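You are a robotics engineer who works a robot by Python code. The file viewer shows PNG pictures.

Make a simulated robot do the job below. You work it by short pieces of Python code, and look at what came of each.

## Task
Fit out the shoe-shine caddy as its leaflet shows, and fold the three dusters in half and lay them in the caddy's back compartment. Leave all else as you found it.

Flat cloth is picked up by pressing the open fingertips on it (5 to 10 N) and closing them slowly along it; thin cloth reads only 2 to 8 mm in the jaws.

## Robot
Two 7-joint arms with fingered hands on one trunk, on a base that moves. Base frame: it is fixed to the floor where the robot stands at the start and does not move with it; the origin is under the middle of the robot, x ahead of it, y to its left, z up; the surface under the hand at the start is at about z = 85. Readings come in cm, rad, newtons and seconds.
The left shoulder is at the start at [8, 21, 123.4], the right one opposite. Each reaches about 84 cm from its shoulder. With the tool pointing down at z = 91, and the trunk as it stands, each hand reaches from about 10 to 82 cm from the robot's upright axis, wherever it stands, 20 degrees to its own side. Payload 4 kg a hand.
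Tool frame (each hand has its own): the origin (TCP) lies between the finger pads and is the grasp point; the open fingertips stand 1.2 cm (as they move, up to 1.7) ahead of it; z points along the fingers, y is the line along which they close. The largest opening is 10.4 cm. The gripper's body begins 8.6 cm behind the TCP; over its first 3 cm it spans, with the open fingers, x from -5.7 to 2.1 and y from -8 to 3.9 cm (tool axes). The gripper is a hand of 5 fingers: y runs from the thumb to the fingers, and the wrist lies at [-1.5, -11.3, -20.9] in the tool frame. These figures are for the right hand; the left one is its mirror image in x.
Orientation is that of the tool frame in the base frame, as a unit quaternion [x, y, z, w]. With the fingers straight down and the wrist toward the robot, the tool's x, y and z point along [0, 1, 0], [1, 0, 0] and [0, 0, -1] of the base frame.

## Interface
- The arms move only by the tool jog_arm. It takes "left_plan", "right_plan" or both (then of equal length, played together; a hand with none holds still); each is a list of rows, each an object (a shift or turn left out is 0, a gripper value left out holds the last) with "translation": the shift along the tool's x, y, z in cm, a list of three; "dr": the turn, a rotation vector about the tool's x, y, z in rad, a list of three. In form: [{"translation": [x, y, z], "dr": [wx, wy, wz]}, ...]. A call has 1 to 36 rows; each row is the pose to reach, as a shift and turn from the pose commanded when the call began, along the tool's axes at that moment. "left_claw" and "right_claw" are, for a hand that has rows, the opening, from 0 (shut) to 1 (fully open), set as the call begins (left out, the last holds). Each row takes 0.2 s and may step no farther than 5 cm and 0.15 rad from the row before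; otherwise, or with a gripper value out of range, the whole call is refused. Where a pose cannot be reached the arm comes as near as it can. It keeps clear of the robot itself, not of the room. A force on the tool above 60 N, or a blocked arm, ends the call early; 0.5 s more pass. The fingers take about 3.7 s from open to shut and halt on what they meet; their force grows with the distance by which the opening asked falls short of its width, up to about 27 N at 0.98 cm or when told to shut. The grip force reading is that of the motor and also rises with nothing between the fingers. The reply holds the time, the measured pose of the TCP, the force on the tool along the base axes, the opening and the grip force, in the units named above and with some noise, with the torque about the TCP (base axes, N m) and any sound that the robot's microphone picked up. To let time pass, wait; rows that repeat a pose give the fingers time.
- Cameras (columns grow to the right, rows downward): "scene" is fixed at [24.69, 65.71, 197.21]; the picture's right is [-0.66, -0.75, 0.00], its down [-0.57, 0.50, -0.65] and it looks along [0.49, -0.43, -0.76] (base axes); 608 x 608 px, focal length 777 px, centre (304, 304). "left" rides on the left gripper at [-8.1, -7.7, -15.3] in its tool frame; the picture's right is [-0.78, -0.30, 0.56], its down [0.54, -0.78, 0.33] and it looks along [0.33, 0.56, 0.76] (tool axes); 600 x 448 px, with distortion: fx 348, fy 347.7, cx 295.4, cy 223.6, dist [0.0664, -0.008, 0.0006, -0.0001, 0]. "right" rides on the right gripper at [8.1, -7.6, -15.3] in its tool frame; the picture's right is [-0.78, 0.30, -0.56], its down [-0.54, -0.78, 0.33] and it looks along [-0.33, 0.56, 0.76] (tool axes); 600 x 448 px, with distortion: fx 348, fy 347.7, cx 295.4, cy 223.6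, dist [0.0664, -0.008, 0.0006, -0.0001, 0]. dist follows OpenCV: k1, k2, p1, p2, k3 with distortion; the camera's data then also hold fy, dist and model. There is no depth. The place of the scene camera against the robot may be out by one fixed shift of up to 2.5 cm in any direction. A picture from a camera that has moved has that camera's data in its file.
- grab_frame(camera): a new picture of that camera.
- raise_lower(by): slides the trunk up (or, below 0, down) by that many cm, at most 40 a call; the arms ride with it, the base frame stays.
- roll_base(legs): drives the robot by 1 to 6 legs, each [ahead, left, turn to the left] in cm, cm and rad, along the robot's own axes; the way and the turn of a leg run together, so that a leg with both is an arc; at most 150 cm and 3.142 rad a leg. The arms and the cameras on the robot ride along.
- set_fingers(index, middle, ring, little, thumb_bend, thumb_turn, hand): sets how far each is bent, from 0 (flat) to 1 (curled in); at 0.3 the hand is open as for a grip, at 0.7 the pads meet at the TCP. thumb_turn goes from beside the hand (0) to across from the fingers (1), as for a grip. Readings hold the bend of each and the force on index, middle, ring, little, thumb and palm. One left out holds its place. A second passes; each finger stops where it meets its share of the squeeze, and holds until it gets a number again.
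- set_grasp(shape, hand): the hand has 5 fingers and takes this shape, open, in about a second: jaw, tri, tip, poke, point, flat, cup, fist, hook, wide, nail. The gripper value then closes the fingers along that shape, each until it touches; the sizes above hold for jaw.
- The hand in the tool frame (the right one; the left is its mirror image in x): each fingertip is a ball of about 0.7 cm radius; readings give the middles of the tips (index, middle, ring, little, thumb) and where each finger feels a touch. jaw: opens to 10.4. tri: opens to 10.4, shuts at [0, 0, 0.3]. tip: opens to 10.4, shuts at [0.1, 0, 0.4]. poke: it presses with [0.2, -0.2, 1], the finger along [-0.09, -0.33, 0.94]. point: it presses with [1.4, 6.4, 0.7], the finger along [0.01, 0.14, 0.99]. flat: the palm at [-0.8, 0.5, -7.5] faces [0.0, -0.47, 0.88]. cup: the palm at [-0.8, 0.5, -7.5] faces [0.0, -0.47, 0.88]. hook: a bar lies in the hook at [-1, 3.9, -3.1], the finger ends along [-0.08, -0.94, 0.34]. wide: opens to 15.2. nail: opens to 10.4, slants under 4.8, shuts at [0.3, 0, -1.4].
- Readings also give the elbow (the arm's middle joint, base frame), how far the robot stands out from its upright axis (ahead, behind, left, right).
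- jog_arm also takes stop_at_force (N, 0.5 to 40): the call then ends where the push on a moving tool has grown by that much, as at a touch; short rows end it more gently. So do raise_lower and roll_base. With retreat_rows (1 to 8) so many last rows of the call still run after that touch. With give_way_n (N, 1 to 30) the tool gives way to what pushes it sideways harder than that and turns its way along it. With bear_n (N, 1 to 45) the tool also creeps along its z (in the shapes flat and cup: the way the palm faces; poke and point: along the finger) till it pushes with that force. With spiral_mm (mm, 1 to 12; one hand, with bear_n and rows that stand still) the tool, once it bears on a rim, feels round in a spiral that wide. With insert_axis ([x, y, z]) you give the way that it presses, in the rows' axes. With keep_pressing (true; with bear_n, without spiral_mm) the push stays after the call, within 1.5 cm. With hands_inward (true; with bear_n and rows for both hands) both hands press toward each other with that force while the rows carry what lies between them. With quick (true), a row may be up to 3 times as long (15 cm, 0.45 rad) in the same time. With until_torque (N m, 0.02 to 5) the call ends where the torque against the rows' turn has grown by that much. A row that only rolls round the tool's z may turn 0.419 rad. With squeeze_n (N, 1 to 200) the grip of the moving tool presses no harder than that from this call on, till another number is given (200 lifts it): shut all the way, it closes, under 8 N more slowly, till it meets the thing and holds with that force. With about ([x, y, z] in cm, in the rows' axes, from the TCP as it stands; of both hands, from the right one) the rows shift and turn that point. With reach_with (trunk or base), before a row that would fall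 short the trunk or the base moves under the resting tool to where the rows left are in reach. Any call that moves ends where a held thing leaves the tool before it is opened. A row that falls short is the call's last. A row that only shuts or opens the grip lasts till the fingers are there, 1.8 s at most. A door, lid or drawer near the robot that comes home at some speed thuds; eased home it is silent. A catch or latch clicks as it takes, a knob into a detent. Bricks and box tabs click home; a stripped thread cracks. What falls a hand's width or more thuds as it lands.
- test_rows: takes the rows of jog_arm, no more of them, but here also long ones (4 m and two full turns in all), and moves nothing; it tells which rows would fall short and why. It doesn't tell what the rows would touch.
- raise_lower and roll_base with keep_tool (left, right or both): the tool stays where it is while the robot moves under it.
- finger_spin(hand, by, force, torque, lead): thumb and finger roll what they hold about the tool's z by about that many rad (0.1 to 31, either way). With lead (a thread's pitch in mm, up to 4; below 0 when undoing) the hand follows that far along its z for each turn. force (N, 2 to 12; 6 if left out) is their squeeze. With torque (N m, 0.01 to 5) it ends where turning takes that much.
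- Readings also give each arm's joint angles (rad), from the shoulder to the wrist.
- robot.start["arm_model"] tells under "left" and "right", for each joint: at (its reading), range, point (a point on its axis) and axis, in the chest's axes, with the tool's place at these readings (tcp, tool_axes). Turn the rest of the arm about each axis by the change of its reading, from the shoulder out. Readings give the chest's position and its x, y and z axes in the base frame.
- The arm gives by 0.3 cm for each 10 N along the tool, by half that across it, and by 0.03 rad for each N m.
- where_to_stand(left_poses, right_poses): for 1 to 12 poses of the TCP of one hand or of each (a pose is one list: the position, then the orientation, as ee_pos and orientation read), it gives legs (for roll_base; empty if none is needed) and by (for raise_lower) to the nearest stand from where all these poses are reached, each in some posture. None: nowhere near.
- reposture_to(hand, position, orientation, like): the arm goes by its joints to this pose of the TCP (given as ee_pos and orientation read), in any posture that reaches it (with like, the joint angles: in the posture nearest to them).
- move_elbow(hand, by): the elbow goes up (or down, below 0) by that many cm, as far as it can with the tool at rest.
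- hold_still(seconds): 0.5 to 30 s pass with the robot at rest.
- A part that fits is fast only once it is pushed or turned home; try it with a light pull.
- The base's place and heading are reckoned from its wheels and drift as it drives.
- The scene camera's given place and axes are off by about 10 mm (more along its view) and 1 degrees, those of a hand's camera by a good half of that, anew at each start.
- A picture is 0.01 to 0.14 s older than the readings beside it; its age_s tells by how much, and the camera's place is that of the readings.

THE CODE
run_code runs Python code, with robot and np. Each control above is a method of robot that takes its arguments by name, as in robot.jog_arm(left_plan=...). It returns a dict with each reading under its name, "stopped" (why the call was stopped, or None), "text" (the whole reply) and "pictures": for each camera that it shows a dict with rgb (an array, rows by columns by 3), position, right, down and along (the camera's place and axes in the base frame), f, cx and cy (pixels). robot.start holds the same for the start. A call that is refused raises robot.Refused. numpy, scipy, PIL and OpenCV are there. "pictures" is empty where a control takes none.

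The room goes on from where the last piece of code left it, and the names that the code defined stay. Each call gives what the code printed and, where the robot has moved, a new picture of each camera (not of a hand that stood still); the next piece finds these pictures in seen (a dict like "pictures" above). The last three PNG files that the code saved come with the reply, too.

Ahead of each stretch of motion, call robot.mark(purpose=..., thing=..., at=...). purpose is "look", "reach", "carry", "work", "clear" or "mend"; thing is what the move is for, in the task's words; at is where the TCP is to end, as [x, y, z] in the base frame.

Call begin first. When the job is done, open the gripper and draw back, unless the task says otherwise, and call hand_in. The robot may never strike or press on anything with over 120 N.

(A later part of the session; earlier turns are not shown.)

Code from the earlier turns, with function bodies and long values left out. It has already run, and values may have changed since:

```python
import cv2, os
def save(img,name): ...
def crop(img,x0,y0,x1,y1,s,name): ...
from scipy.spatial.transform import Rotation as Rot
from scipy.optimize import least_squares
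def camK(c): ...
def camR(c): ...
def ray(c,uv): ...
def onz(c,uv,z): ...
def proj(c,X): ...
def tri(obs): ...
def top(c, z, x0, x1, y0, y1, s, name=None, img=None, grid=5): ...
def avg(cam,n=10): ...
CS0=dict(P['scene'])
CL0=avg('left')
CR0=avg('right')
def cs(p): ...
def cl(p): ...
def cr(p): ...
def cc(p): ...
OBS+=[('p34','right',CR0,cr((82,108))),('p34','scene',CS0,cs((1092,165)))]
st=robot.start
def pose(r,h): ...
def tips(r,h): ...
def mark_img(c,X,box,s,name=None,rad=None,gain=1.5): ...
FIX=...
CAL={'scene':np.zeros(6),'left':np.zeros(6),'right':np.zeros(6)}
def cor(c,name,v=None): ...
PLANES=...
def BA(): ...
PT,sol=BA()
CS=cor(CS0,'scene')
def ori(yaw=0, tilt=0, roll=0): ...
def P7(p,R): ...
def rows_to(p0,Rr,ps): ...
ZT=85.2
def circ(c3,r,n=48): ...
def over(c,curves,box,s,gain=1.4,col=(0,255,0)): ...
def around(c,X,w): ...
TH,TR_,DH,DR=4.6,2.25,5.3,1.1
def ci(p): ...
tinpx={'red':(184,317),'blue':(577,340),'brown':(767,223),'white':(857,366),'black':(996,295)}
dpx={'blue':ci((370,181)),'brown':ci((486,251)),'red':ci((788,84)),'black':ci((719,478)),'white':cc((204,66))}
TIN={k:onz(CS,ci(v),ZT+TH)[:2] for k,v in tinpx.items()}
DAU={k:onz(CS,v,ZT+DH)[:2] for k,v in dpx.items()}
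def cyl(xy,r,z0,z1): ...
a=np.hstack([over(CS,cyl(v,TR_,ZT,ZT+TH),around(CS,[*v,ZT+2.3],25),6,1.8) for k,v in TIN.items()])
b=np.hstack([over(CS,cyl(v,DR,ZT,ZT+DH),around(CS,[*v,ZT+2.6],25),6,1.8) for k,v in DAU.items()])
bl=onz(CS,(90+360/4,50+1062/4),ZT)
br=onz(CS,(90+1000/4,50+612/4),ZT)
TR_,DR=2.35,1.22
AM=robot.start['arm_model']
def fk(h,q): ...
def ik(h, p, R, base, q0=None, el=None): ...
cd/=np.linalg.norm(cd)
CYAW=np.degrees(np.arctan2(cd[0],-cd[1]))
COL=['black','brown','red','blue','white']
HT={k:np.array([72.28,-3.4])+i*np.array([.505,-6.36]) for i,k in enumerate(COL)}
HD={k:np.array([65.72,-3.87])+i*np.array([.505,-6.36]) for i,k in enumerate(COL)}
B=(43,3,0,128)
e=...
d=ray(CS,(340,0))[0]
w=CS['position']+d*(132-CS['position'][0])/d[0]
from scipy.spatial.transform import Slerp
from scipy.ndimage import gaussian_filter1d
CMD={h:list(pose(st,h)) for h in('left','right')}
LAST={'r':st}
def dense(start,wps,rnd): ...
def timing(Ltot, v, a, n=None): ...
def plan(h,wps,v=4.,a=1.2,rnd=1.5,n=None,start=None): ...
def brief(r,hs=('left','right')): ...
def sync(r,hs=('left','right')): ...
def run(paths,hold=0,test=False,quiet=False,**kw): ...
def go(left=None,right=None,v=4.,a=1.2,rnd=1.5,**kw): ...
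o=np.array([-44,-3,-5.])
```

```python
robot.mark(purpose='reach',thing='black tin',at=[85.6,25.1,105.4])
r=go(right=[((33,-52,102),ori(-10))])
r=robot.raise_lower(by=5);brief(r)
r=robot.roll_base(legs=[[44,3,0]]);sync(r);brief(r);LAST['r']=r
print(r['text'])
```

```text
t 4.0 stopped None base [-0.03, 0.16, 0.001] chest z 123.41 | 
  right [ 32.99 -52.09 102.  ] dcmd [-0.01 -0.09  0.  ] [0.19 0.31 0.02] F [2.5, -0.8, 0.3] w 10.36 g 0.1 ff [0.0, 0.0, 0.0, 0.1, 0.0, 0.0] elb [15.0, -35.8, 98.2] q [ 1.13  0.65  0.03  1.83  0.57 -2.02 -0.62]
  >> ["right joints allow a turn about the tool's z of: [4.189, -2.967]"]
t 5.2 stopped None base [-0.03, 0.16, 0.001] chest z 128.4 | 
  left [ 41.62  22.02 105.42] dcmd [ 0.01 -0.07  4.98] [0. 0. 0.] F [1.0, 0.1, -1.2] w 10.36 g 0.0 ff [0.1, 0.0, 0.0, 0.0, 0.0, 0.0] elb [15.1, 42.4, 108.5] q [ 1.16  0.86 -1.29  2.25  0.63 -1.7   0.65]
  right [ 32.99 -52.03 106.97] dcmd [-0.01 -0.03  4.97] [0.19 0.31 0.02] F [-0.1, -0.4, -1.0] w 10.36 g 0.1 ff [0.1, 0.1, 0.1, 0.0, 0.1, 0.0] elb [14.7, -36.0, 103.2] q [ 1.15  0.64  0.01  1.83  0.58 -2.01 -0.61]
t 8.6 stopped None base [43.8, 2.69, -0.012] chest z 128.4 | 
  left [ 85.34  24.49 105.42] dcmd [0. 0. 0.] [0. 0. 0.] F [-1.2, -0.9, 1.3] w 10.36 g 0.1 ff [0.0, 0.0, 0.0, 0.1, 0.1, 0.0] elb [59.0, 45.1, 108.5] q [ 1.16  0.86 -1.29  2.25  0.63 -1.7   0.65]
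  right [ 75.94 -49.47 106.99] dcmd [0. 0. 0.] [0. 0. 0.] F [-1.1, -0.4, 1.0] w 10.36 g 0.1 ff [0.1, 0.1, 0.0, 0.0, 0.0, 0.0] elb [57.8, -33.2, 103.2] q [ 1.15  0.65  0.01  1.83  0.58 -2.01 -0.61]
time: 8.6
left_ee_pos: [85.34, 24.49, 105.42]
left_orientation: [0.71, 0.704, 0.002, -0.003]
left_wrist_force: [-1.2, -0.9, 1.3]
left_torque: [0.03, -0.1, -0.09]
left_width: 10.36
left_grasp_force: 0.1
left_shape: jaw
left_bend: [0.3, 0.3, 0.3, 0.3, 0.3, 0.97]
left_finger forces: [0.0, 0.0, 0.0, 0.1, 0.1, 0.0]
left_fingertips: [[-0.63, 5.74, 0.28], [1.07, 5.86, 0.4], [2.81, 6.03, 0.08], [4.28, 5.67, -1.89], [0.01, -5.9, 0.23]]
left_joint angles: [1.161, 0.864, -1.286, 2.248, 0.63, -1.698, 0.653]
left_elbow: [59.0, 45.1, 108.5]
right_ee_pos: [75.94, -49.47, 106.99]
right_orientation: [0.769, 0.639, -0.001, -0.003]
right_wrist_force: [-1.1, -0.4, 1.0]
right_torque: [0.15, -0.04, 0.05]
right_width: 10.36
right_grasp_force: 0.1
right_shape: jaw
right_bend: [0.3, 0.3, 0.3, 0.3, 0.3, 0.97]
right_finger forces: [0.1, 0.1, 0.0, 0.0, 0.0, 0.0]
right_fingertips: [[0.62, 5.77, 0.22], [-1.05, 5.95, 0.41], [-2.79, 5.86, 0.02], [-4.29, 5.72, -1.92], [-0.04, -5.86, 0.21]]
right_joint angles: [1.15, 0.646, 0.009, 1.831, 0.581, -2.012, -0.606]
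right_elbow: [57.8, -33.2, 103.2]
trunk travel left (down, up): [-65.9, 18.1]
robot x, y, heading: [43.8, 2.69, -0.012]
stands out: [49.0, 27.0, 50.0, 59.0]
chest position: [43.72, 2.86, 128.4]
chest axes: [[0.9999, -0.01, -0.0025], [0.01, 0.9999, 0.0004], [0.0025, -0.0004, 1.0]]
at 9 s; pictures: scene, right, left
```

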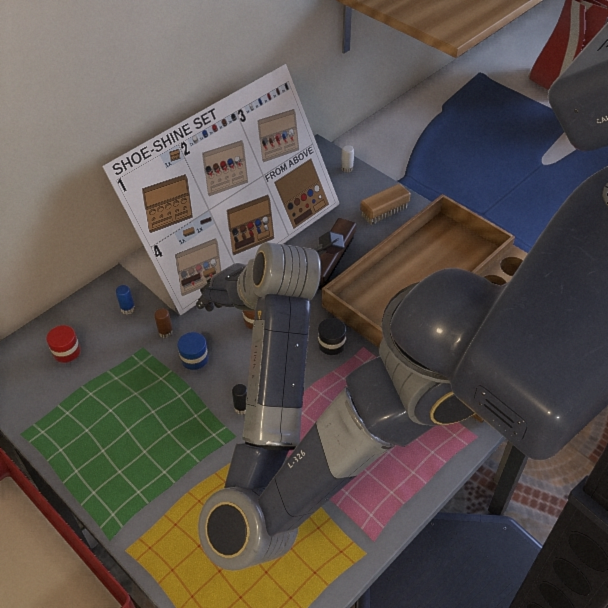

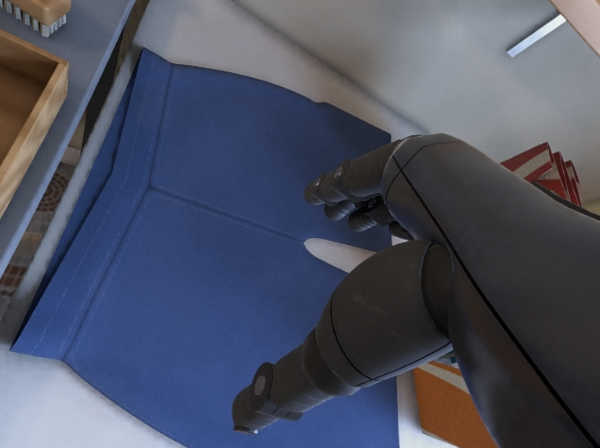

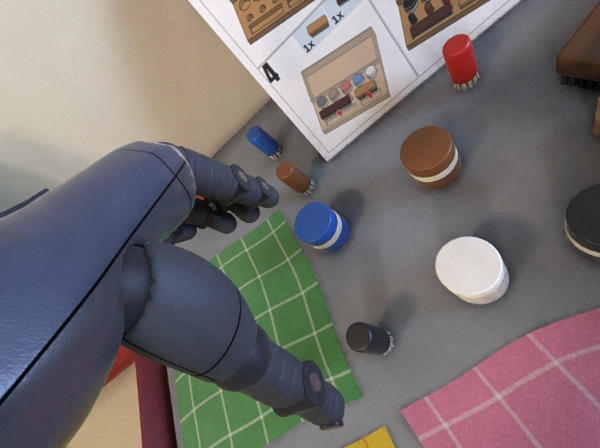

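```python
CL1=avg('left',6);CR1=avg('right',6)
c=cor(CL1,'left')
cur=[x for v in TIN.values() for x in cyl(v,TR_,ZT,ZT+TH)]+[x for v in DAU.values() for x in cyl(v,DR,ZT,ZT+DH)]+[PT[k] for k in PT if k[0] in 'pgy']+[bl]
save(over(c,cur,(200,0,600,448),3,1.1),'a.png')
```

```text
at 9 s; pictures: a.png
```

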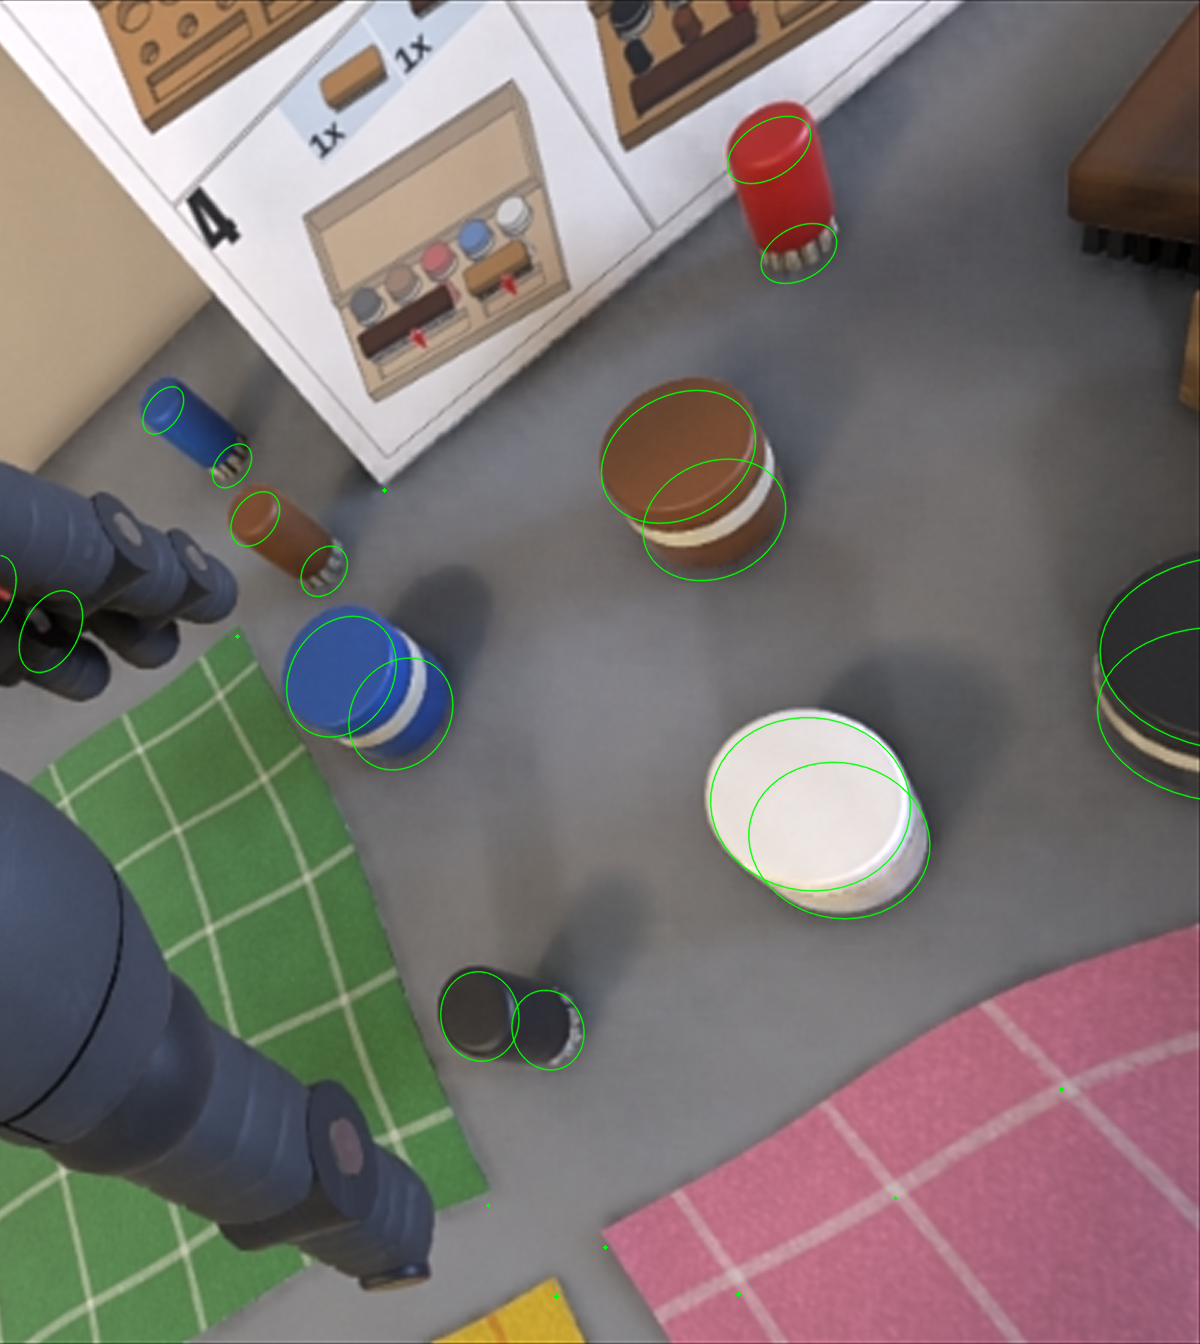

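```python
robot.mark(purpose='reach',thing='black tin',at=[*map(float,TIN['black']),88.9])
r=robot.set_grasp(shape='tri',hand='left');print(r['left_fingertips'],r['left_bend'],r['left_width'])
r=go(left=[([*TIN['black'],99],ori(-25)),([*TIN['black'],93.5],ori(-25))],left_claw=.66)
print(r['left_fingertips'],r['left_bend'])
CL2=avg('left',6);c=cor(CL2,'left')
save(over(c,cur+[x for x in tips(r,'left')],(0,0,600,448),2.4,1.1),'a.png')
```

```text
[[-0.86, 5.83, 0.34], [0.89, 5.92, 0.37], [2.44, -0.73, -5.32], [3.75, -0.83, -5.76], [0.01, -5.9, 0.23]] [0.31, 0.3, 0.93, 0.93, 0.3, 0.97] 10.22
t 12.5 stopped None base [43.8, 2.69, -0.012] chest z 128.45 | 
  left [84.64  7.7  93.63] dcmd [-0.14  0.1   0.13] [ 0.09 -0.35  0.25] F [-0.8, 0.7, 1.3] w 7.06 g 0.1 ff [0.1, 0.0, 0.1, 0.0, 0.1, 0.0] elb [62.2, 39.6, 105.1] q [ 0.89  0.67 -1.7   2.01  0.31 -1.31  0.64]
  >> ["left joints allow a turn about the tool's z of: [3.84, -1.047]"]
[[-0.87, 4.03, 0.43], [0.9, 4.22, 0.41], [2.46, -0.63, -5.51], [3.54, -0.79, -6.11], [0.08, -4.26, 0.33]] [0.43, 0.44, 0.95, 0.96, 0.42, 0.99]
at 13 s; pictures: scene, left, a.png
```

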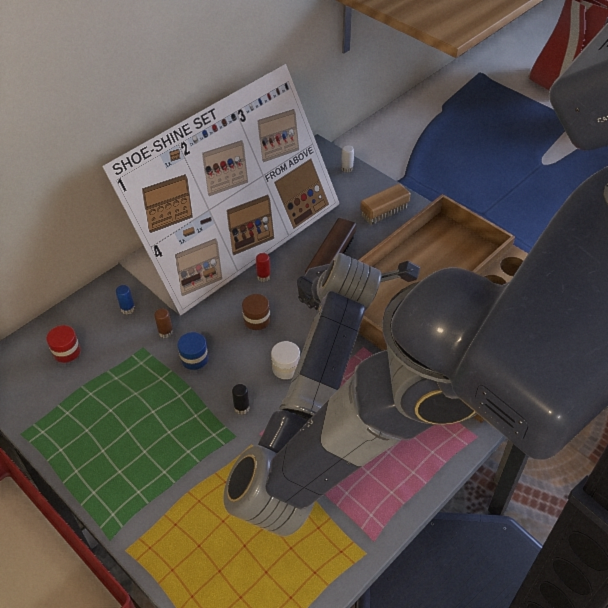

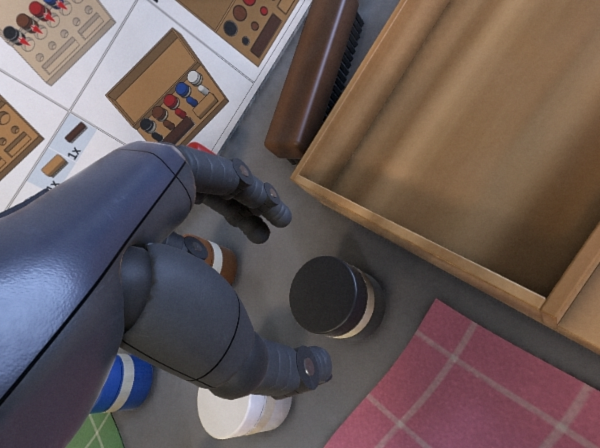

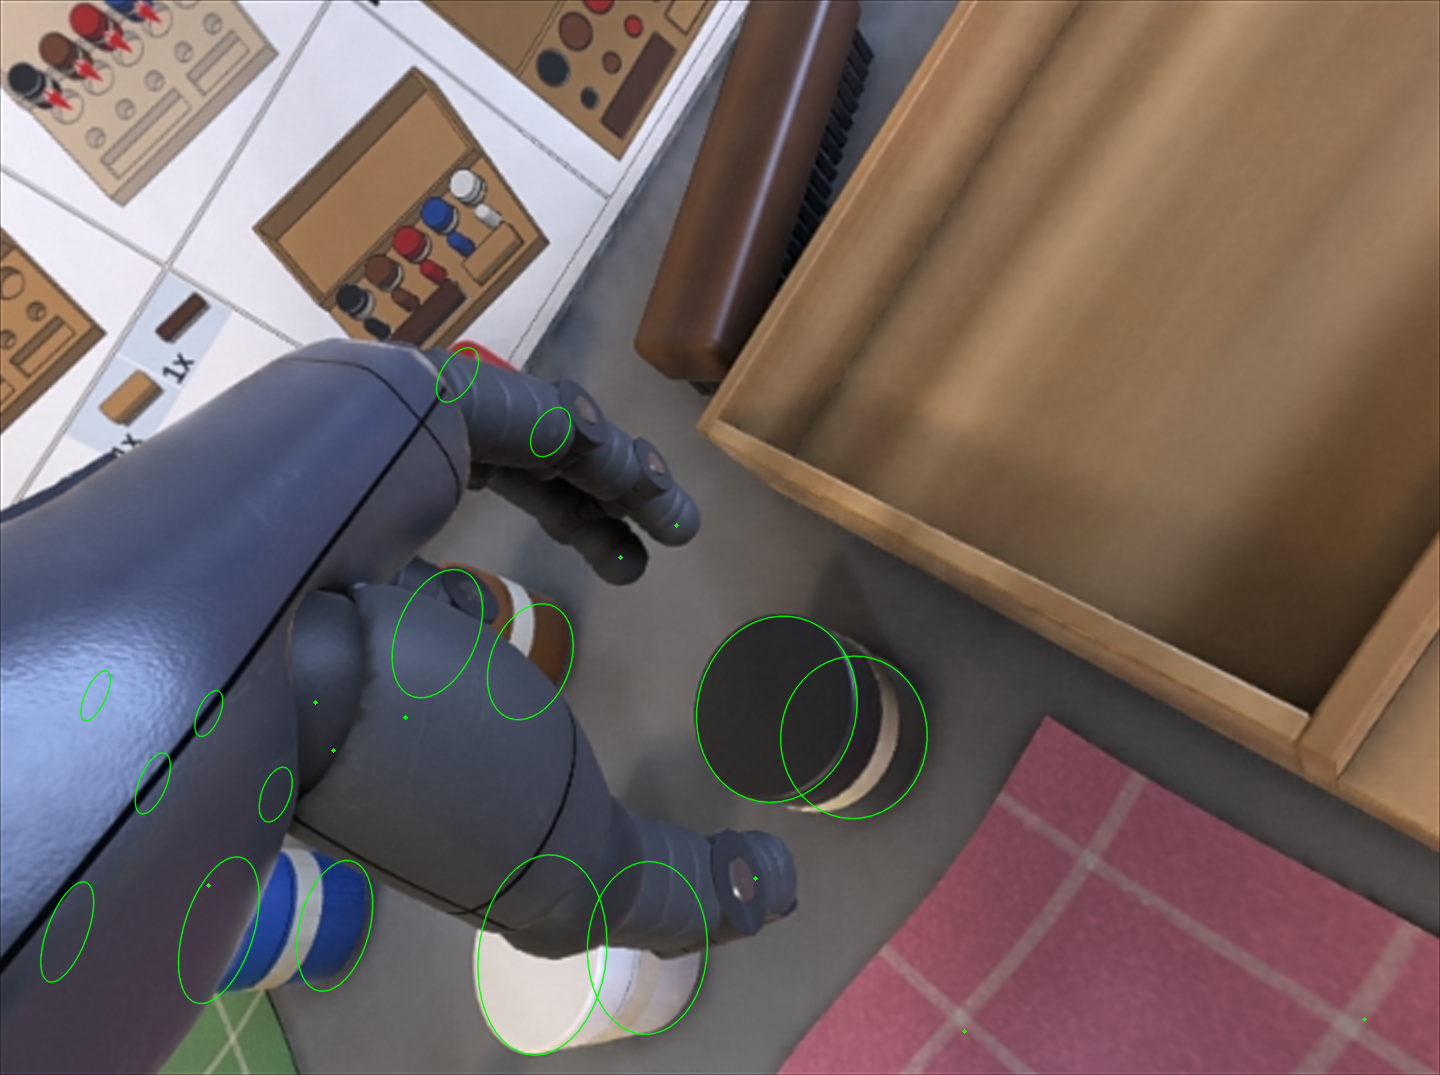

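```python
for c_ in (CS0,CL0,CR0): c_['stand']=0
for c_ in (CL1,CR1,CL2): c_['stand']=1
STAND={'now':1};DRIFT={0:np.zeros(3)}   # stand k's frame -> present frame, about (60,0)
PIV=np.array([60.,0,0])
def cor(c,name,v=None,dr=None):
    v=CAL[name] if v is None else v
    R=camR(c);U,_,Vt=np.linalg.svd(R);R=U@Vt
    o=dict(c);p=np.array(c['position'])+v[:3]@R
    R2=Rot.from_rotvec(v[3:]).as_matrix().T@R
    k=0 if name=='scene' else c.get('stand',STAND['now'])
    if k!=STAND['now']:
        d=(dr or DRIFT)[k];Z=Rot.from_euler('z',d[2]).as_matrix();p=Z@(p-PIV)+PIV+[d[0],d[1],0];R2=R2@Z.T
    o['position']=p;o['right'],o['down'],o['along']=R2;return o
def avg(cam,n=6):
    fr=[robot.grab_frame(camera=cam)['pictures'][cam] for i in range(n)]
    c=dict(fr[-1]);c['rgb']=np.mean([f['rgb'].astype(float) for f in fr],0);c['stand']=STAND['now'];c['name']=cam
    for k in('position','right','down','along'): c[k]=np.mean([f[k] for f in fr],0)
    return c
c1=lambda p:(p[0]/3+200,p[1]/3); c2=lambda p:(p[0]/2.4,p[1]/2.4)
for k,u in dict(gFR=(239,626),gNR=(488,1187),pFL=(601,1232),yFR=(555,1277),p40=(738,1277),p41=(893,1184),p42=(1066,1088),lfL=(383,483),g44=(220,692),g04=(395,1141),g14=(344,998),g24=(307,878)).items(): OBS.append((k,'left',CL1,c1(u)))
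for k,u in dict(pFR=(1047,715),p44=(1091,860),p43=(962,1017),p34=(1350,1022),bBL=(697,426),bFL=(1333,777)).items(): OBS.append((k,'left',CL2,c2(u)))
for k,u in dict(lfL=(90+360/4,50+1062/4),g44=cs((395,120)),g04=cs((600,322)),g14=cs((549,269)),g24=cs((502,213)),pFR=cs((1019,76)),p44=cs((1023,119)),bBL=cc((112,556))).items(): OBS.append((k,'scene',CS0,u))
t2=tips(r,'left');FIX+=[(t2[0],'left',CL2,c2((671,519)),2.5),(t2[1],'left',CL2,c2((621,558)),2.5)]
PLANES['rim']=(['bFL','bBR','bBL'],0,.1);PLANES['tab2']=(['cFLb','lf','lfL'],0,.3)
ZZ=np.array([85.2,87.8,89.8])
def BA(show=True):
    from scipy.sparse import lil_matrix
    names=sorted({o[0] for o in OBS});ix={n:i for i,n in enumerate(names)}
    X0=np.array([tri([(cor(o[2],o[1]),o[3]) for o in OBS if o[0]==n])[0] for n in names])
    cams=['scene','left','right'];ks=sorted(DRIFT);n0=21+3*len(ks)
    G={}
    for k,n,c,uv in OBS: g=G.setdefault(id(c),(n,c,[],[]));g[2].append(ix[k]);g[3].append(uv)
    def f(v):
        cal={n:v[6*i:6*i+6] for i,n in enumerate(cams)};zt,zc,zr=v[18:21];dr={k:v[21+3*i:24+3*i] for i,k in enumerate(ks)};X=v[n0:].reshape(-1,3);r=[]
        for n,c,ii,uv in G.values(): r+=list(((proj(cor(c,n,cal[n],dr),X[ii])-np.array(uv))/(.5 if n=='scene' else .8)).ravel())
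        for x,n,c,uv,s in FIX: r+=list((proj(cor(dict(c,stand=STAND['now']),'left',cal[n]),x)-uv)/s)
        for n in cams: r+=list(cal[n][:3]/(1.8 if n=='scene' else .4))+list(cal[n][3:]/(.014 if n=='scene' else .008))
        for k in ks: r+=list(dr[k]/[1,1,.015])
        for p,(kk,dz,s) in PLANES.items():
            z={'tab':zt,'tab2':zt,'cad':zc,'rim':zr}[p]
            r+=[(X[ix[k],2]-z-dz)/s for k in kk]
        r.append((zt-ZPRI[0])/ZPRI[1])
        return np.array(r)
    s=least_squares(f,np.r_[CAL['scene'],CAL['left'],CAL['right'],ZZ,np.ravel([DRIFT[k] for k in ks]),X0.ravel()],loss='soft_l1',x_scale='jac',max_nfev=40)
    for i,n in enumerate(cams): CAL[n]=s.x[6*i:6*i+6];print(n,CAL[n][:3],np.degrees(CAL[n][3:]))
    for i,k in enumerate(ks): DRIFT[k]=s.x[21+3*i:24+3*i];print('drift',k,DRIFT[k][:2],np.degrees(DRIFT[k][2]))
    ZZ[:]=s.x[18:21];print('z',ZZ,'rms',np.sqrt(np.mean(s.fun**2)))
    PT=dict(zip(names,s.x[n0:].reshape(-1,3)))
    for k,n,c,uv in OBS:
        e=proj(cor(c,n),PT[k])-uv
        if np.linalg.norm(e)>1.5: print('  big',k,n,e)
    return PT,s
ZPRI=[85,.7]
PT,sol=BA()
CS=cor(CS0,'scene')
print({k:PT[k] for k in ('k0','b1','sFL','bFL','bBL','bBR')})
```

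```text
scene [0.68 0.93 2.41] [-0.87 -0.64  0.38]
left [0.46 0.35 0.08] [0.16 0.27 0.33]
right [0.01 0.24 0.88] [-0.37 -0.48 -0.11]
drift 0 [0.04 0.1 ] -0.49228762971045426
z [85.16 87.94 89.93] rms 0.5651269274582449
  big bFL scene [0.26 2.27]
  big bFL right [-2.19 -0.42]
  big bFL left [ 0.06 -1.77]
{'k0': array([68.9 , -1.33, 87.96]), 'b1': array([ 70.56, -24.66,  87.95]), 'sFL': array([62.48, -2.13, 87.96]), 'bFL': array([75.21,  1.7 , 89.92]), 'bBL': array([92.66,  2.69, 89.93]), 'bBR': array([ 94.77, -31.89,  89.96])}
at 13 s; pictures: none, as the robot has not moved
```

```python
OBS=[o for o in OBS if not(o[0]=='bFL' and o[1]=='left')]
PT,sol=BA();CS=cor(CS0,'scene');ZT,ZD,ZR=ZZ
from scipy.ndimage import map_coordinates,gaussian_filter
from scipy.spatial import ConvexHull
def prep(c):
    if 'sm' not in c: c['sm']=gaussian_filter(np.sqrt(c['rgb'].astype(float)+4)*16,(.6,.6,0))
    return c['sm']
def edges(c,U,N,w):
    im=prep(c);t=np.arange(-w,w+.01,.25);Q=U[:,None,:]+t[None,:,None]*N[:,None,:]-.5
    T=np.c_[-N[:,1],N[:,0]][:,None,:]
    V=np.stack([np.mean([map_coordinates(im[...,k],[(Q+s*T)[...,1],(Q+s*T)[...,0]],order=1,mode='nearest') for s in(-1,0,1)],0) for k in range(3)],-1)
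    g=np.linalg.norm(np.gradient(gaussian_filter1d(V,2,axis=1),.25,axis=1),axis=2)
    sc=g*np.exp(-.5*(t/(w*.9))**2);j=sc.argmax(1);gm=g[np.arange(len(j)),j]
    ok=(j>1)&(j<len(t)-2)&(gm>2.5)&(U[:,0]>3)&(U[:,1]>3)&(U[:,0]<im.shape[1]-3)&(U[:,1]<im.shape[0]-3)
    return U+t[j][:,None]*N,ok,gm
def cylpts(x,y,z0,r,h,b=.25,ax=None):
    pr=[(r-b,0),(r-.3*b,.3*b),(r,b),(r,h-b),(r-.3*b,h-.3*b),(r-b,h)]
    X=np.vstack([circ([0,0,z],rr,73)[:-1] for rr,z in pr])
    if ax is not None: X=Rot.from_rotvec([ax[0],ax[1],0]).apply(X)
    return X+[x,y,z0]
def hullsamp(u,n=70):
    hv=u[ConvexHull(u).vertices];hv=np.vstack([hv,hv[:1]]);d=np.diff(hv,axis=0);L=np.linalg.norm(d,axis=1);s=np.r_[0,np.cumsum(L)]
    t=(np.arange(n)+.5)/n*s[-1];i=np.searchsorted(s,t)-1
    return hv[i]+d[i]*((t-s[i])/L[i])[:,None],np.c_[d[i,1],-d[i,0]]/L[i][:,None]
def fit_hull(model,p0,sig,cams,ws=(5,3,2,2),mask=None):
    p=np.array(p0,float);p0=p.copy()
    for w in ws:
        D=[]
        for c in cams:
            U,N=hullsamp(proj(c,model(p)));E,ok,g=edges(c,U,N,w if c['f']<500 else min(w,2.5))
            if mask is not None and c['f']<500: ok&=~mask(U)
            D.append((c,E[ok],N[ok]))
        def f(q):
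            X=model(q);return np.r_[np.concatenate([((proj(c,X)@N.T).max(0)-(E*N).sum(1))/.5 for c,E,N in D]),(q-p0)/sig]
        s=least_squares(f,p,loss='cauchy');p=s.x
    return p,np.median(np.abs(s.fun))*.5,D
def hullcurve(c,X):
    return X[np.r_[ConvexHull(proj(c,X)).vertices,ConvexHull(proj(c,X)).vertices[:1]]]
A1=cor(CL1,'left');A2=cor(CL2,'left');A0=cor(CL0,'left');B0=cor(CR0,'right')
TINF={};ims=[]
for k,cams in dict(black=[CS,A1,A2],white=[CS,A1,A0],brown=[CS,A1],blue=[CS,A1,A0],red=[CS,A0]).items():
    p0=onz(CS,ci(tinpx[k]),ZT+4.6)
    p,e,D=fit_hull(lambda q:cylpts(q[0],q[1],ZT,q[2],q[3]),[p0[0],p0[1],2.35,4.6],[1,1,.2,.3],cams);print(k,p,e);TIN[k]=p[:2]
    c=cams[1];ims.append(over(c,[hullcurve(c,cylpts(p[0],p[1],ZT,p[2],p[3]))],around(c,[*p[:2],ZT+2.3],50),3))
im2=[]
for k,cams in dict(black=[CS,A1,A0],white=[CS,B0],brown=[CS,A1],blue=[CS,A1],red=[CS,A1]).items():
    p0=onz(CS,dpx[k],ZT+5.3)
    p,e,D=fit_hull(lambda q:cylpts(q[0],q[1],ZT,q[2],q[3]),[p0[0],p0[1],1.22,5.4],[1,1,.2,.3],cams);print(k,p,e);DAU[k]=p[:2]
    c=cams[1];im2.append(over(c,[hullcurve(c,cylpts(p[0],p[1],ZT,p[2],p[3]))],around(c,[*p[:2],ZT+2.3],50),3))
save(np.vstack([np.hstack(ims),np.hstack(im2)]),'a.png')
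# caddy model, own frame: origin red tin hole, u to the back, v to the left
def cad(q,uv,z=0):
    uv=np.array(uv,float).reshape(-1,2);c,s=np.cos(q[2]),np.sin(q[2])
    return np.c_[q[0]+c*uv[:,0]-s*uv[:,1],q[1]+s*uv[:,0]+c*uv[:,1],np.full(len(uv),q[3]+z)]
def rect(u0,u1,v0,v1,n=8):
    t=np.linspace(.12,.88,n);return [np.c_[u0+(u1-u0)*t,0*t+v0],np.c_[u0+(u1-u0)*t,0*t+v1],np.c_[0*t+u0,v0+(v1-v0)*t],np.c_[0*t+u1,v0+(v1-v0)*t]]
def cadcurves(g):
    pit,rt,rd,ud,ul,lu,lv,s0,s1,a0,a1,b0,b1=g;C=[]
    for i in range(5):
        v=(2-i)*pit;C+=[circ([0,v,0],rt,40)[:,:2],circ([ud,v,0],rd,28)[:,:2]]+rect(ul-lu,ul+lu,v-lv,v+lv,6)
    return C+rect(s0,s1,a0,a1,12)+rect(s0,s1,b0,b1,10)
def fit_curves(model,p0,sig,cams,ws=(5,3,2,2),mask=None):
    p=np.array(p0,float);p0=p.copy()
    for w in ws:
        D=[]
        for c in cams:
            Us=[proj(c,X) for X in model(p)];T=np.vstack([np.gradient(u,axis=0) for u in Us]);U=np.vstack(Us)
            N=np.c_[T[:,1],-T[:,0]]/(np.linalg.norm(T,axis=1)[:,None]+1e-9)
            E,ok,g=edges(c,U,N,w if c['f']<500 else min(w,2.5))
            if mask is not None and c['f']<500: ok&=~mask(U)
            D.append((c,E,N,ok))
        def f(q):
            X=np.vstack(model(q));return np.r_[np.concatenate([(((proj(c,X)-E)*N).sum(1))[ok]/.5 for c,E,N,ok in D]),(q-p0)/sig]
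        s=least_squares(f,p,loss='cauchy');p=s.x
    return p,np.median(np.abs(s.fun))*.5,D
g0=[6.38,2.52,1.42,-6.6,-3.9,.8,2.18,-13.8,-9.6,-3.3,12.9,-16.2,-5.9]
p,e,D=fit_curves(lambda q:[cad([*q[:3],ZD],x) for x in cadcurves(q[3:])],[73.0,-15.95,np.radians(4.1)]+g0,[1,1,.03]+[.3]*13,[CS,B0],ws=(7,5,3,2,2))
CQ=np.r_[p[:3],ZD];CG=p[3:];print(CQ,np.degrees(CQ[2]),CG,e)
save(over(B0,[cad(CQ,x) for x in cadcurves(CG)],(0,0,450,350),3,1.1),'b.png')
```

```text
scene [0.39 0.87 2.43] [-0.91 -0.52  0.33]
left [0.45 0.43 0.14] [0.24 0.27 0.21]
right [0.11 0.28 0.88] [-0.32 -0.64 -0.04]
drift 0 [0.12 0.01] -0.42346378417478864
z [85.17 87.93 89.96] rms 0.47966373664950196
black [84.79  7.53  2.37  4.88] 0.2541288537152582
white [86.39 16.79  2.39  4.89] 0.007997382780956741
brown [97.94 13.83  2.33  5.  ] 0.253601491669059
blue [98.5  27.33  2.33  4.93] 0.24121594948434222
red [114.85  43.11   2.29   4.84] 0.027072323170926893
black [85.18 27.47  1.23  5.56] 0.21942877687131102
white [117.31 -27.38   1.27   5.48] 0.22586163150657512
brown [106.66  27.75   1.2    5.58] 0.20930276737065157
blue [115.81  29.76   1.22   5.62] 0.0275427236644461
red [105.32   6.14   1.23   5.61] 0.2559277354746001
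[ 73.06 -16.02   0.07  87.93] 3.9267005910282227 [  6.35   2.48   1.4   -6.54  -3.78   0.83   2.17 -13.74  -9.48  -3.3   12.48 -15.72  -5.42] 0.021834029879800015
at 13 s; pictures: a.png, b.png
```

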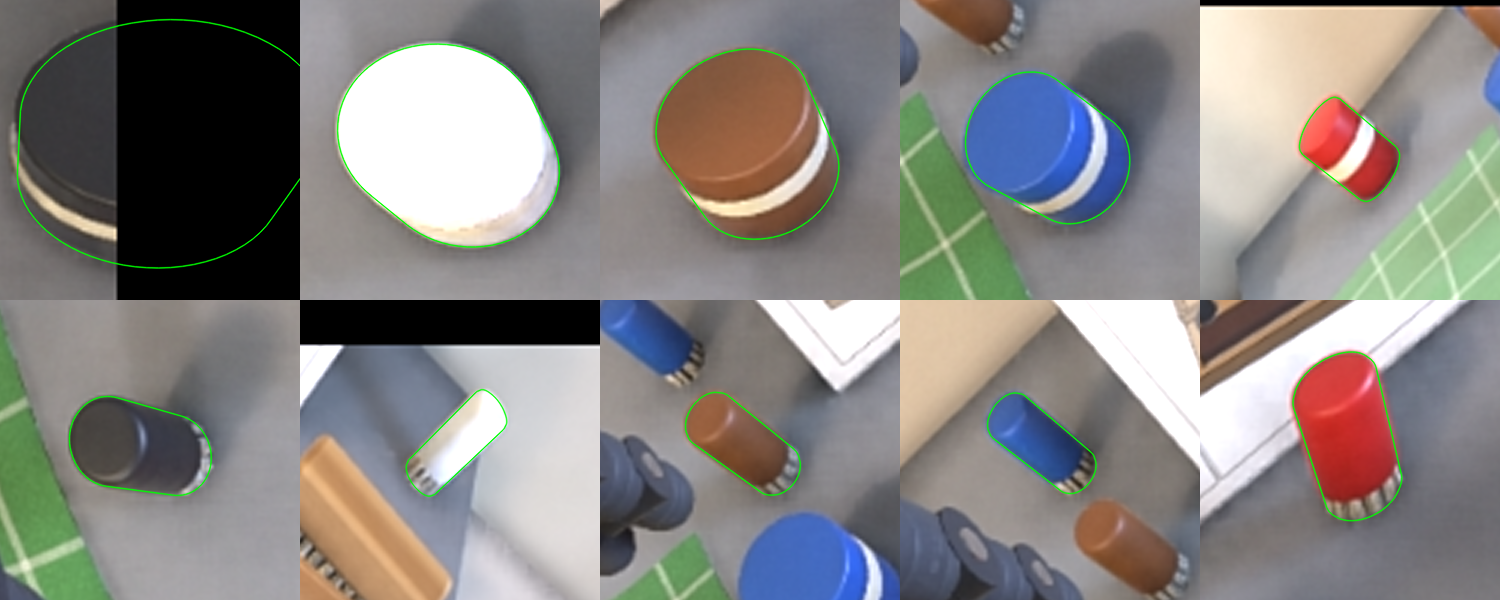

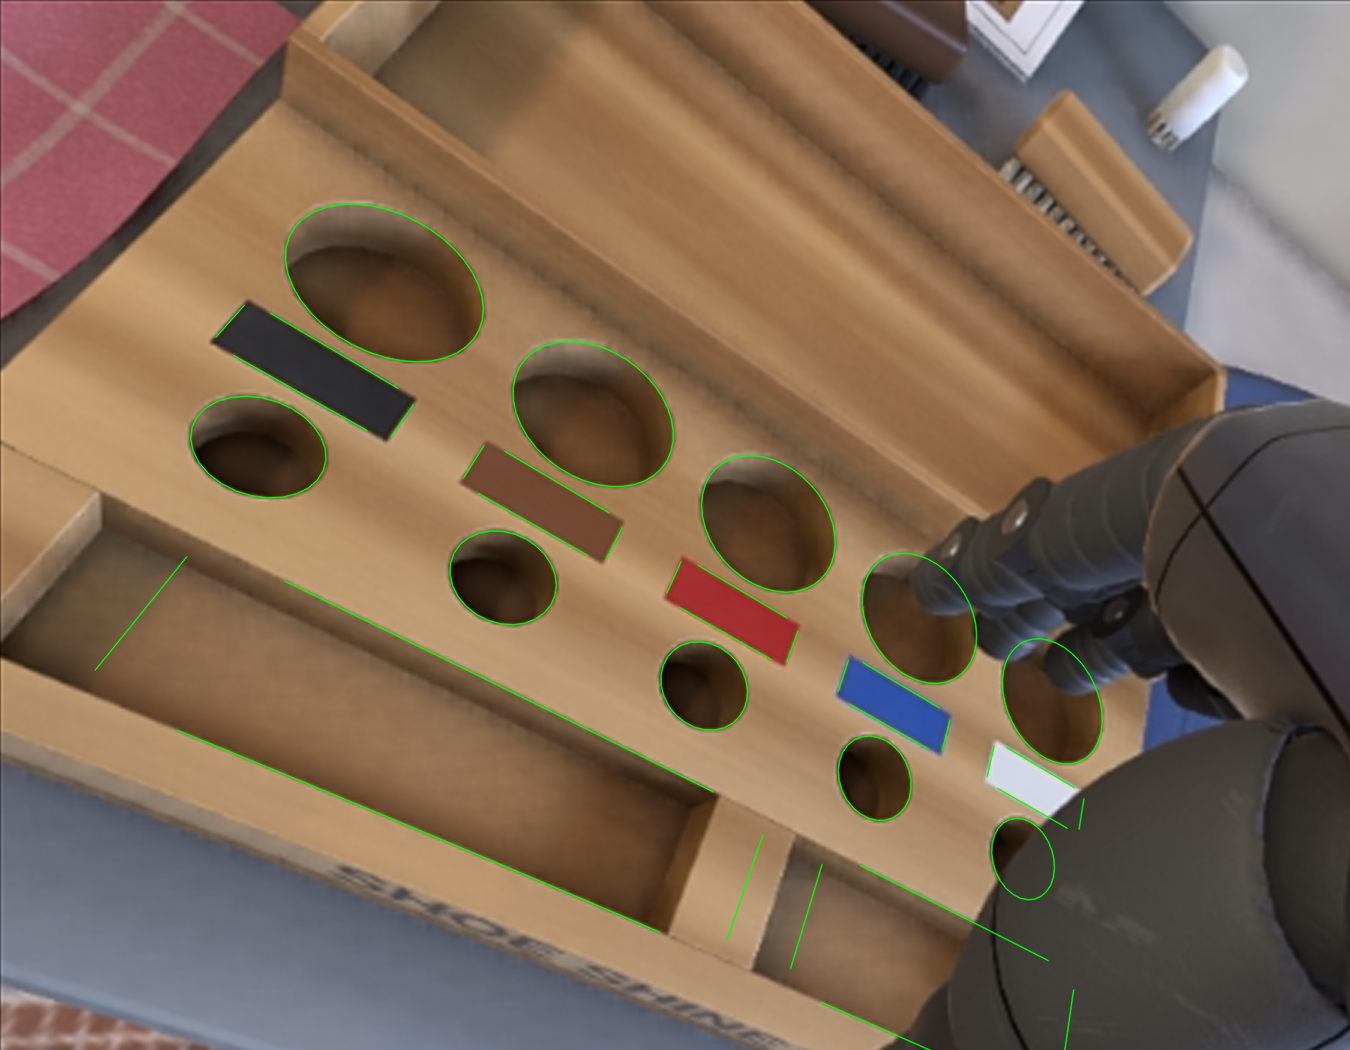

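```python
def tocad(P_,q=None):
    q=CQ if q is None else q
    d=np.array(P_)[...,:2]-q[:2];c,s=np.cos(q[2]),np.sin(q[2]);return np.stack([c*d[...,0]+s*d[...,1],-s*d[...,0]+c*d[...,1]],-1)
g0=list(CG);g0[9:13]=[tocad(PT['sFR'])[1],tocad(PT['sFL'])[1],tocad(onz(CS,cc((957,553)),ZD))[1],tocad(PT['tFL'])[1]]
p,e,D=fit_curves(lambda q:[cad([*q[:3],ZD],x) for x in cadcurves(q[3:])],list(CQ[:3])+g0,[1,1,.03]+[.3]*13,[CS,B0],ws=(5,3,2,2))
CQ=np.r_[p[:3],ZD];CG=p[3:];print(CQ,np.degrees(CQ[2]),CG,e)
def holes():
    for i,k in enumerate(COL):
        HT[k]=cad(CQ,[0,(2-i)*CG[0]])[0,:2];HD[k]=cad(CQ,[CG[3],(2-i)*CG[0]])[0,:2]
holes();print(HT,HD)
for u in [(335,246),(400,262),(440,290)]:
    print([ (d,round(float(np.linalg.norm(onz(B0,cr(u),ZD-d)[:2]-HT['black'])),2)) for d in (1.4,1.7,2,2.3)])
TR_,TH,DR,DH=2.32,4.9,1.21,5.6
# re-anchor the commanded pose on the measured one
r=LAST['r'];sync(r,['left'])
ZG=ZT+TH-1.1
r=go(left=[([*TIN['black'],ZG],ori(-25))],v=2.5,a=1)
r=run({'left':[tuple(CMD['left'])]*2},left_claw=0,squeeze_n=10)
print(r['left_fingertips'])
CL3=avg('left');c=cor(CL3,'left')
p,e,D=fit_hull(lambda q:cylpts(q[0],q[1],ZT,TR_,TH),TIN['black'],[1,1],[c]);print(p,e,TIN['black'])
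save(over(c,[hullcurve(c,cylpts(p[0],p[1],ZT,TR_,TH))]+[x for x in tips(r,'left')],(150,120,450,420),4,1.6),'a.png')
```

```text
[ 73.06 -16.02   0.07  87.93] 3.924816498945389 [  6.35   2.48   1.4   -6.54  -3.77   0.84   2.17 -13.74  -9.48  -1.62  14.51 -14.46  -4.32] 0.015385819493462717
{'black': array([72.19, -3.35]), 'brown': array([72.63, -9.69]), 'red': array([ 73.06, -16.02]), 'blue': array([ 73.5 , -22.36]), 'white': array([ 73.93, -28.7 ])} {'black': array([65.67, -3.8 ]), 'brown': array([ 66.1 , -10.13]), 'red': array([ 66.54, -16.47]), 'blue': array([ 66.97, -22.81]), 'white': array([ 67.41, -29.14])}
[(1.4, 2.18), (1.7, 2.38), (2, 2.58), (2.3, 2.79)]
[(1.4, 1.99), (1.7, 2.24), (2, 2.49), (2.3, 2.74)]
[(1.4, 2.08), (1.7, 2.29), (2, 2.5), (2.3, 2.72)]
t 14.0 stopped None base [43.8, 2.69, -0.012] chest z 128.39 | 
  left [84.74  7.45 88.95] dcmd [-0.05 -0.08 -0.02] [-0.22  0.13 -0.  ] F [0.1, 1.0, 1.2] w 7.06 g 0.1 ff [0.1, 0.1, 0.0, 0.0, 0.0, 0.0] elb [60.6, 39.6, 104.5] q [ 0.96  0.63 -1.83  1.91  0.24 -1.16  0.64]
  >> ["left joints allow a turn about the tool's z of: [3.665, -1.222]"]
t 16.3 stopped None base [43.8, 2.69, -0.012] chest z 128.39 | 
  left [84.76  7.43 88.96] dcmd [-0.03 -0.1  -0.01] [-0.22  0.13 -0.  ] F [-0.4, 1.2, 1.8] w 3.89 g 6.8 ff [5.1, 4.3, 0.0, 0.0, 8.7, 0.1] elb [60.6, 39.6, 104.5] q [ 0.96  0.63 -1.83  1.91  0.24 -1.16  0.65]
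  >> ["left joints allow a turn about the tool's z of: [3.665, -1.222]"]
[[-0.89, 2.37, 0.44], [0.93, 2.53, 0.38], [2.51, -0.73, -6.2], [3.64, -0.72, -6.8], [0.03, -3.09, 0.36]]
[84.55  7.57] 0.2659245579354206 [84.79  7.53]
at 16 s; pictures: scene, left, a.png
```

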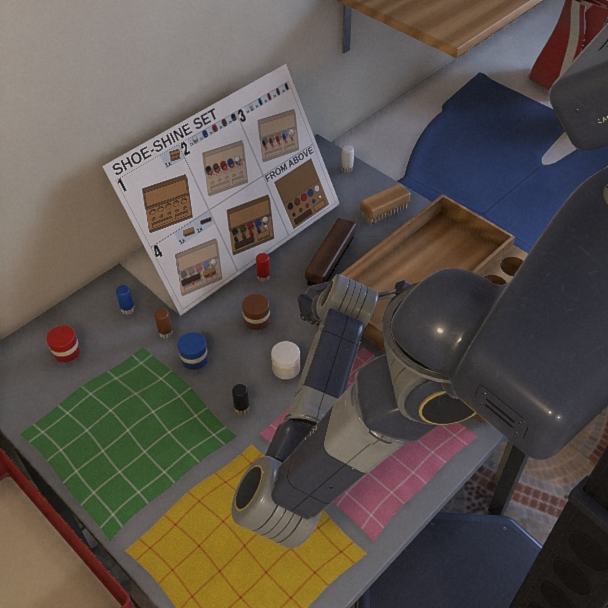

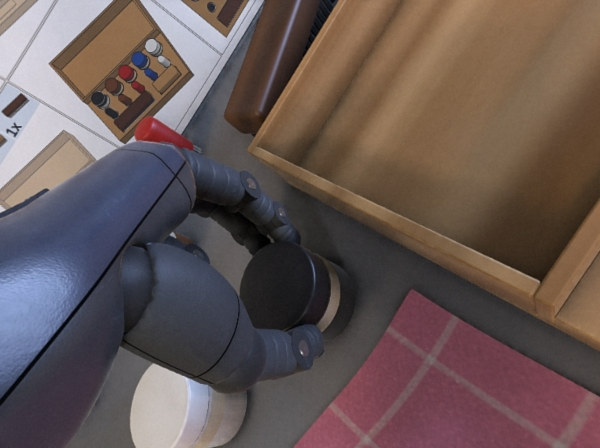

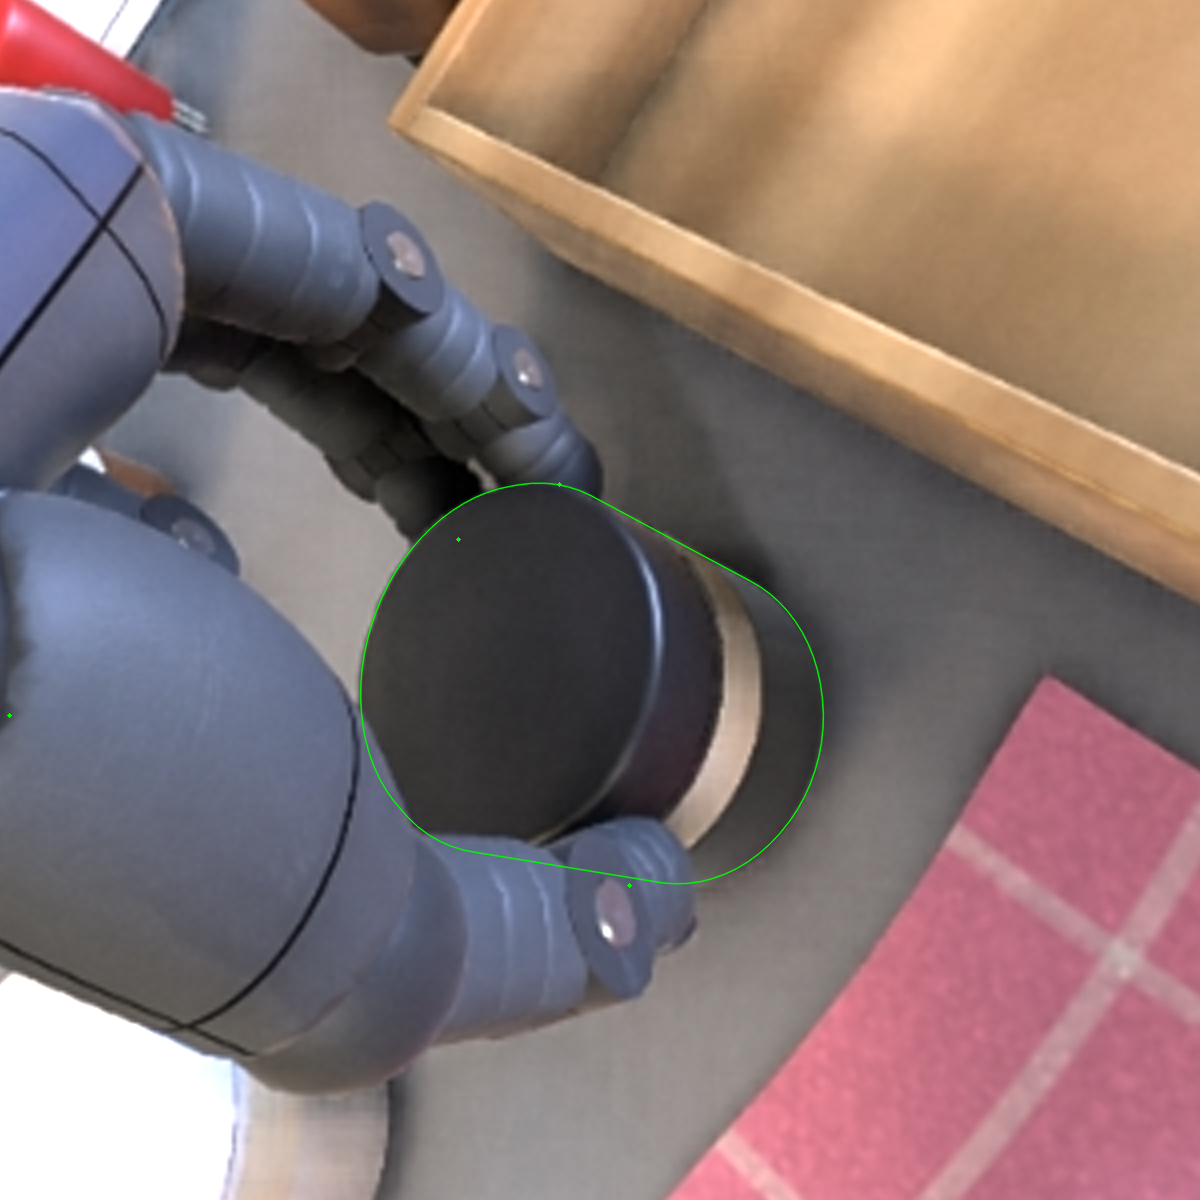

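```python
HELD={}
def note_held(h,xy,z0):
    p,R=pose(LAST['r'],h);HELD[h]=R.T@(np.array([xy[0],xy[1],z0])-p)   # bottom middle of the thing, tool frame
    print('held',HELD[h])
def tcp_for(h,xyz,R): return np.array(xyz,float)-R@HELD[h]
note_held('left',p,ZT)
def handmask(h):
    poly=np.array([(0,205),(120,140),(200,138),(275,180),(300,215),(302,245),(240,262),(255,322),(330,318),(335,365),(250,395),(120,360),(0,448)],np.float32)
    if h=='right': poly=np.c_[591-poly[:,0],poly[:,1]].astype(np.float32);poly[0,0]=poly[-1,0]=600
    return lambda U:np.array([cv2.pointPolygonTest(poly,(float(a),float(b)),False)>=0 for a,b in U])
def check(h,target,rad,ht,name='a.png',filled=(),show=True):
    global CQ
    c=cor(avg(h),h);p,R=pose(LAST['r'],h);b=p+R@HELD[h];hm=handmask(h)
    q,e,D=fit_hull(lambda q:cylpts(q[0],q[1],b[2],rad,ht,ax=q[2:4]),[b[0],b[1],0,0],[.5,.5,.01,.01],[c],mask=hm)
    X=cylpts(q[0],q[1],b[2],rad,ht,ax=q[2:4]);hulls=[proj(c,hullcurve(c,Y)).astype(np.float32) for Y in [X]+list(filled)]
    mk=lambda U:hm(U)|np.array([any(cv2.pointPolygonTest(H_,(float(a),float(b_)),True)>-4 for H_ in hulls) for a,b_ in U])
    k,e2,D2=fit_curves(lambda k:[cad(k,x) for x in cadcurves(CG)],CQ,[.7,.7,.02,.1],[c],ws=(8,5,3,2,2),mask=mk)
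    t=cad(k,target)[0]
    print('thing',q[:2],'tilt',np.degrees(q[2:4]),'expected',b,'e',round(e,2),'| caddy',k[[0,1,3]],round(np.degrees(k[2]),2),'was',CQ[[0,1,3]],round(np.degrees(CQ[2]),2),'e',round(e2,2),'n',D2[0][3].sum())
    d=t[:2]-q[:2];print('shift needed',d)
    if show: save(over(c,[hullcurve(c,X)]+[cad(k,x) for x in cadcurves(CG)],(150,0,600,448),2.6,1.3),name)
    return d,k
def tgt(kind,col): return [0 if kind=='tin' else CG[3],(2-COL.index(col))*CG[0]]
Rp=ori(-55);pe=tcp_for('left',[*HT['black'],ZD+.7],Rp);p0=CMD['left'][0]
robot.mark(purpose='carry',thing='black tin',at=[*map(float,HT['black']),89.8])
r=go(left=[([p0[0],p0[1],96.5],ori(-25)),([pe[0],pe[1],96.5],Rp),(pe,Rp)],v=3.5,a=1)
d,k=check('left',tgt('tin','black'),TR_,TH)
```

```text
held [ 0.06 -0.25  3.79]
t 19.2 stopped None base [43.8, 2.69, -0.012] chest z 128.37 | 
  left [72.19 -3.65 92.49] dcmd [-0.1  -0.06  0.07] [-0.21  0.66 -0.31] F [0.7, -0.1, 0.3] w 3.95 g 9.9 ff [5.2, 4.5, 0.0, 0.1, 9.5, 0.1] elb [66.1, 35.5, 104.8] q [ 0.58  0.65 -1.83  2.06  0.32 -1.25  0.55]
  >> ["left joints allow a turn about the tool's z of: [3.84, -1.222]"]
thing [72.05 -3.3 ] tilt [0.09 0.78] expected [72.05 -3.43 88.7 ] e 0.25 | caddy [ 73.02 -15.92  88.  ] 4.0 was [ 73.06 -16.02  87.93] 3.92 e 0.24 n 401
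shift needed [0.09 0.06]
at 19 s; pictures: scene, left, a.png
```

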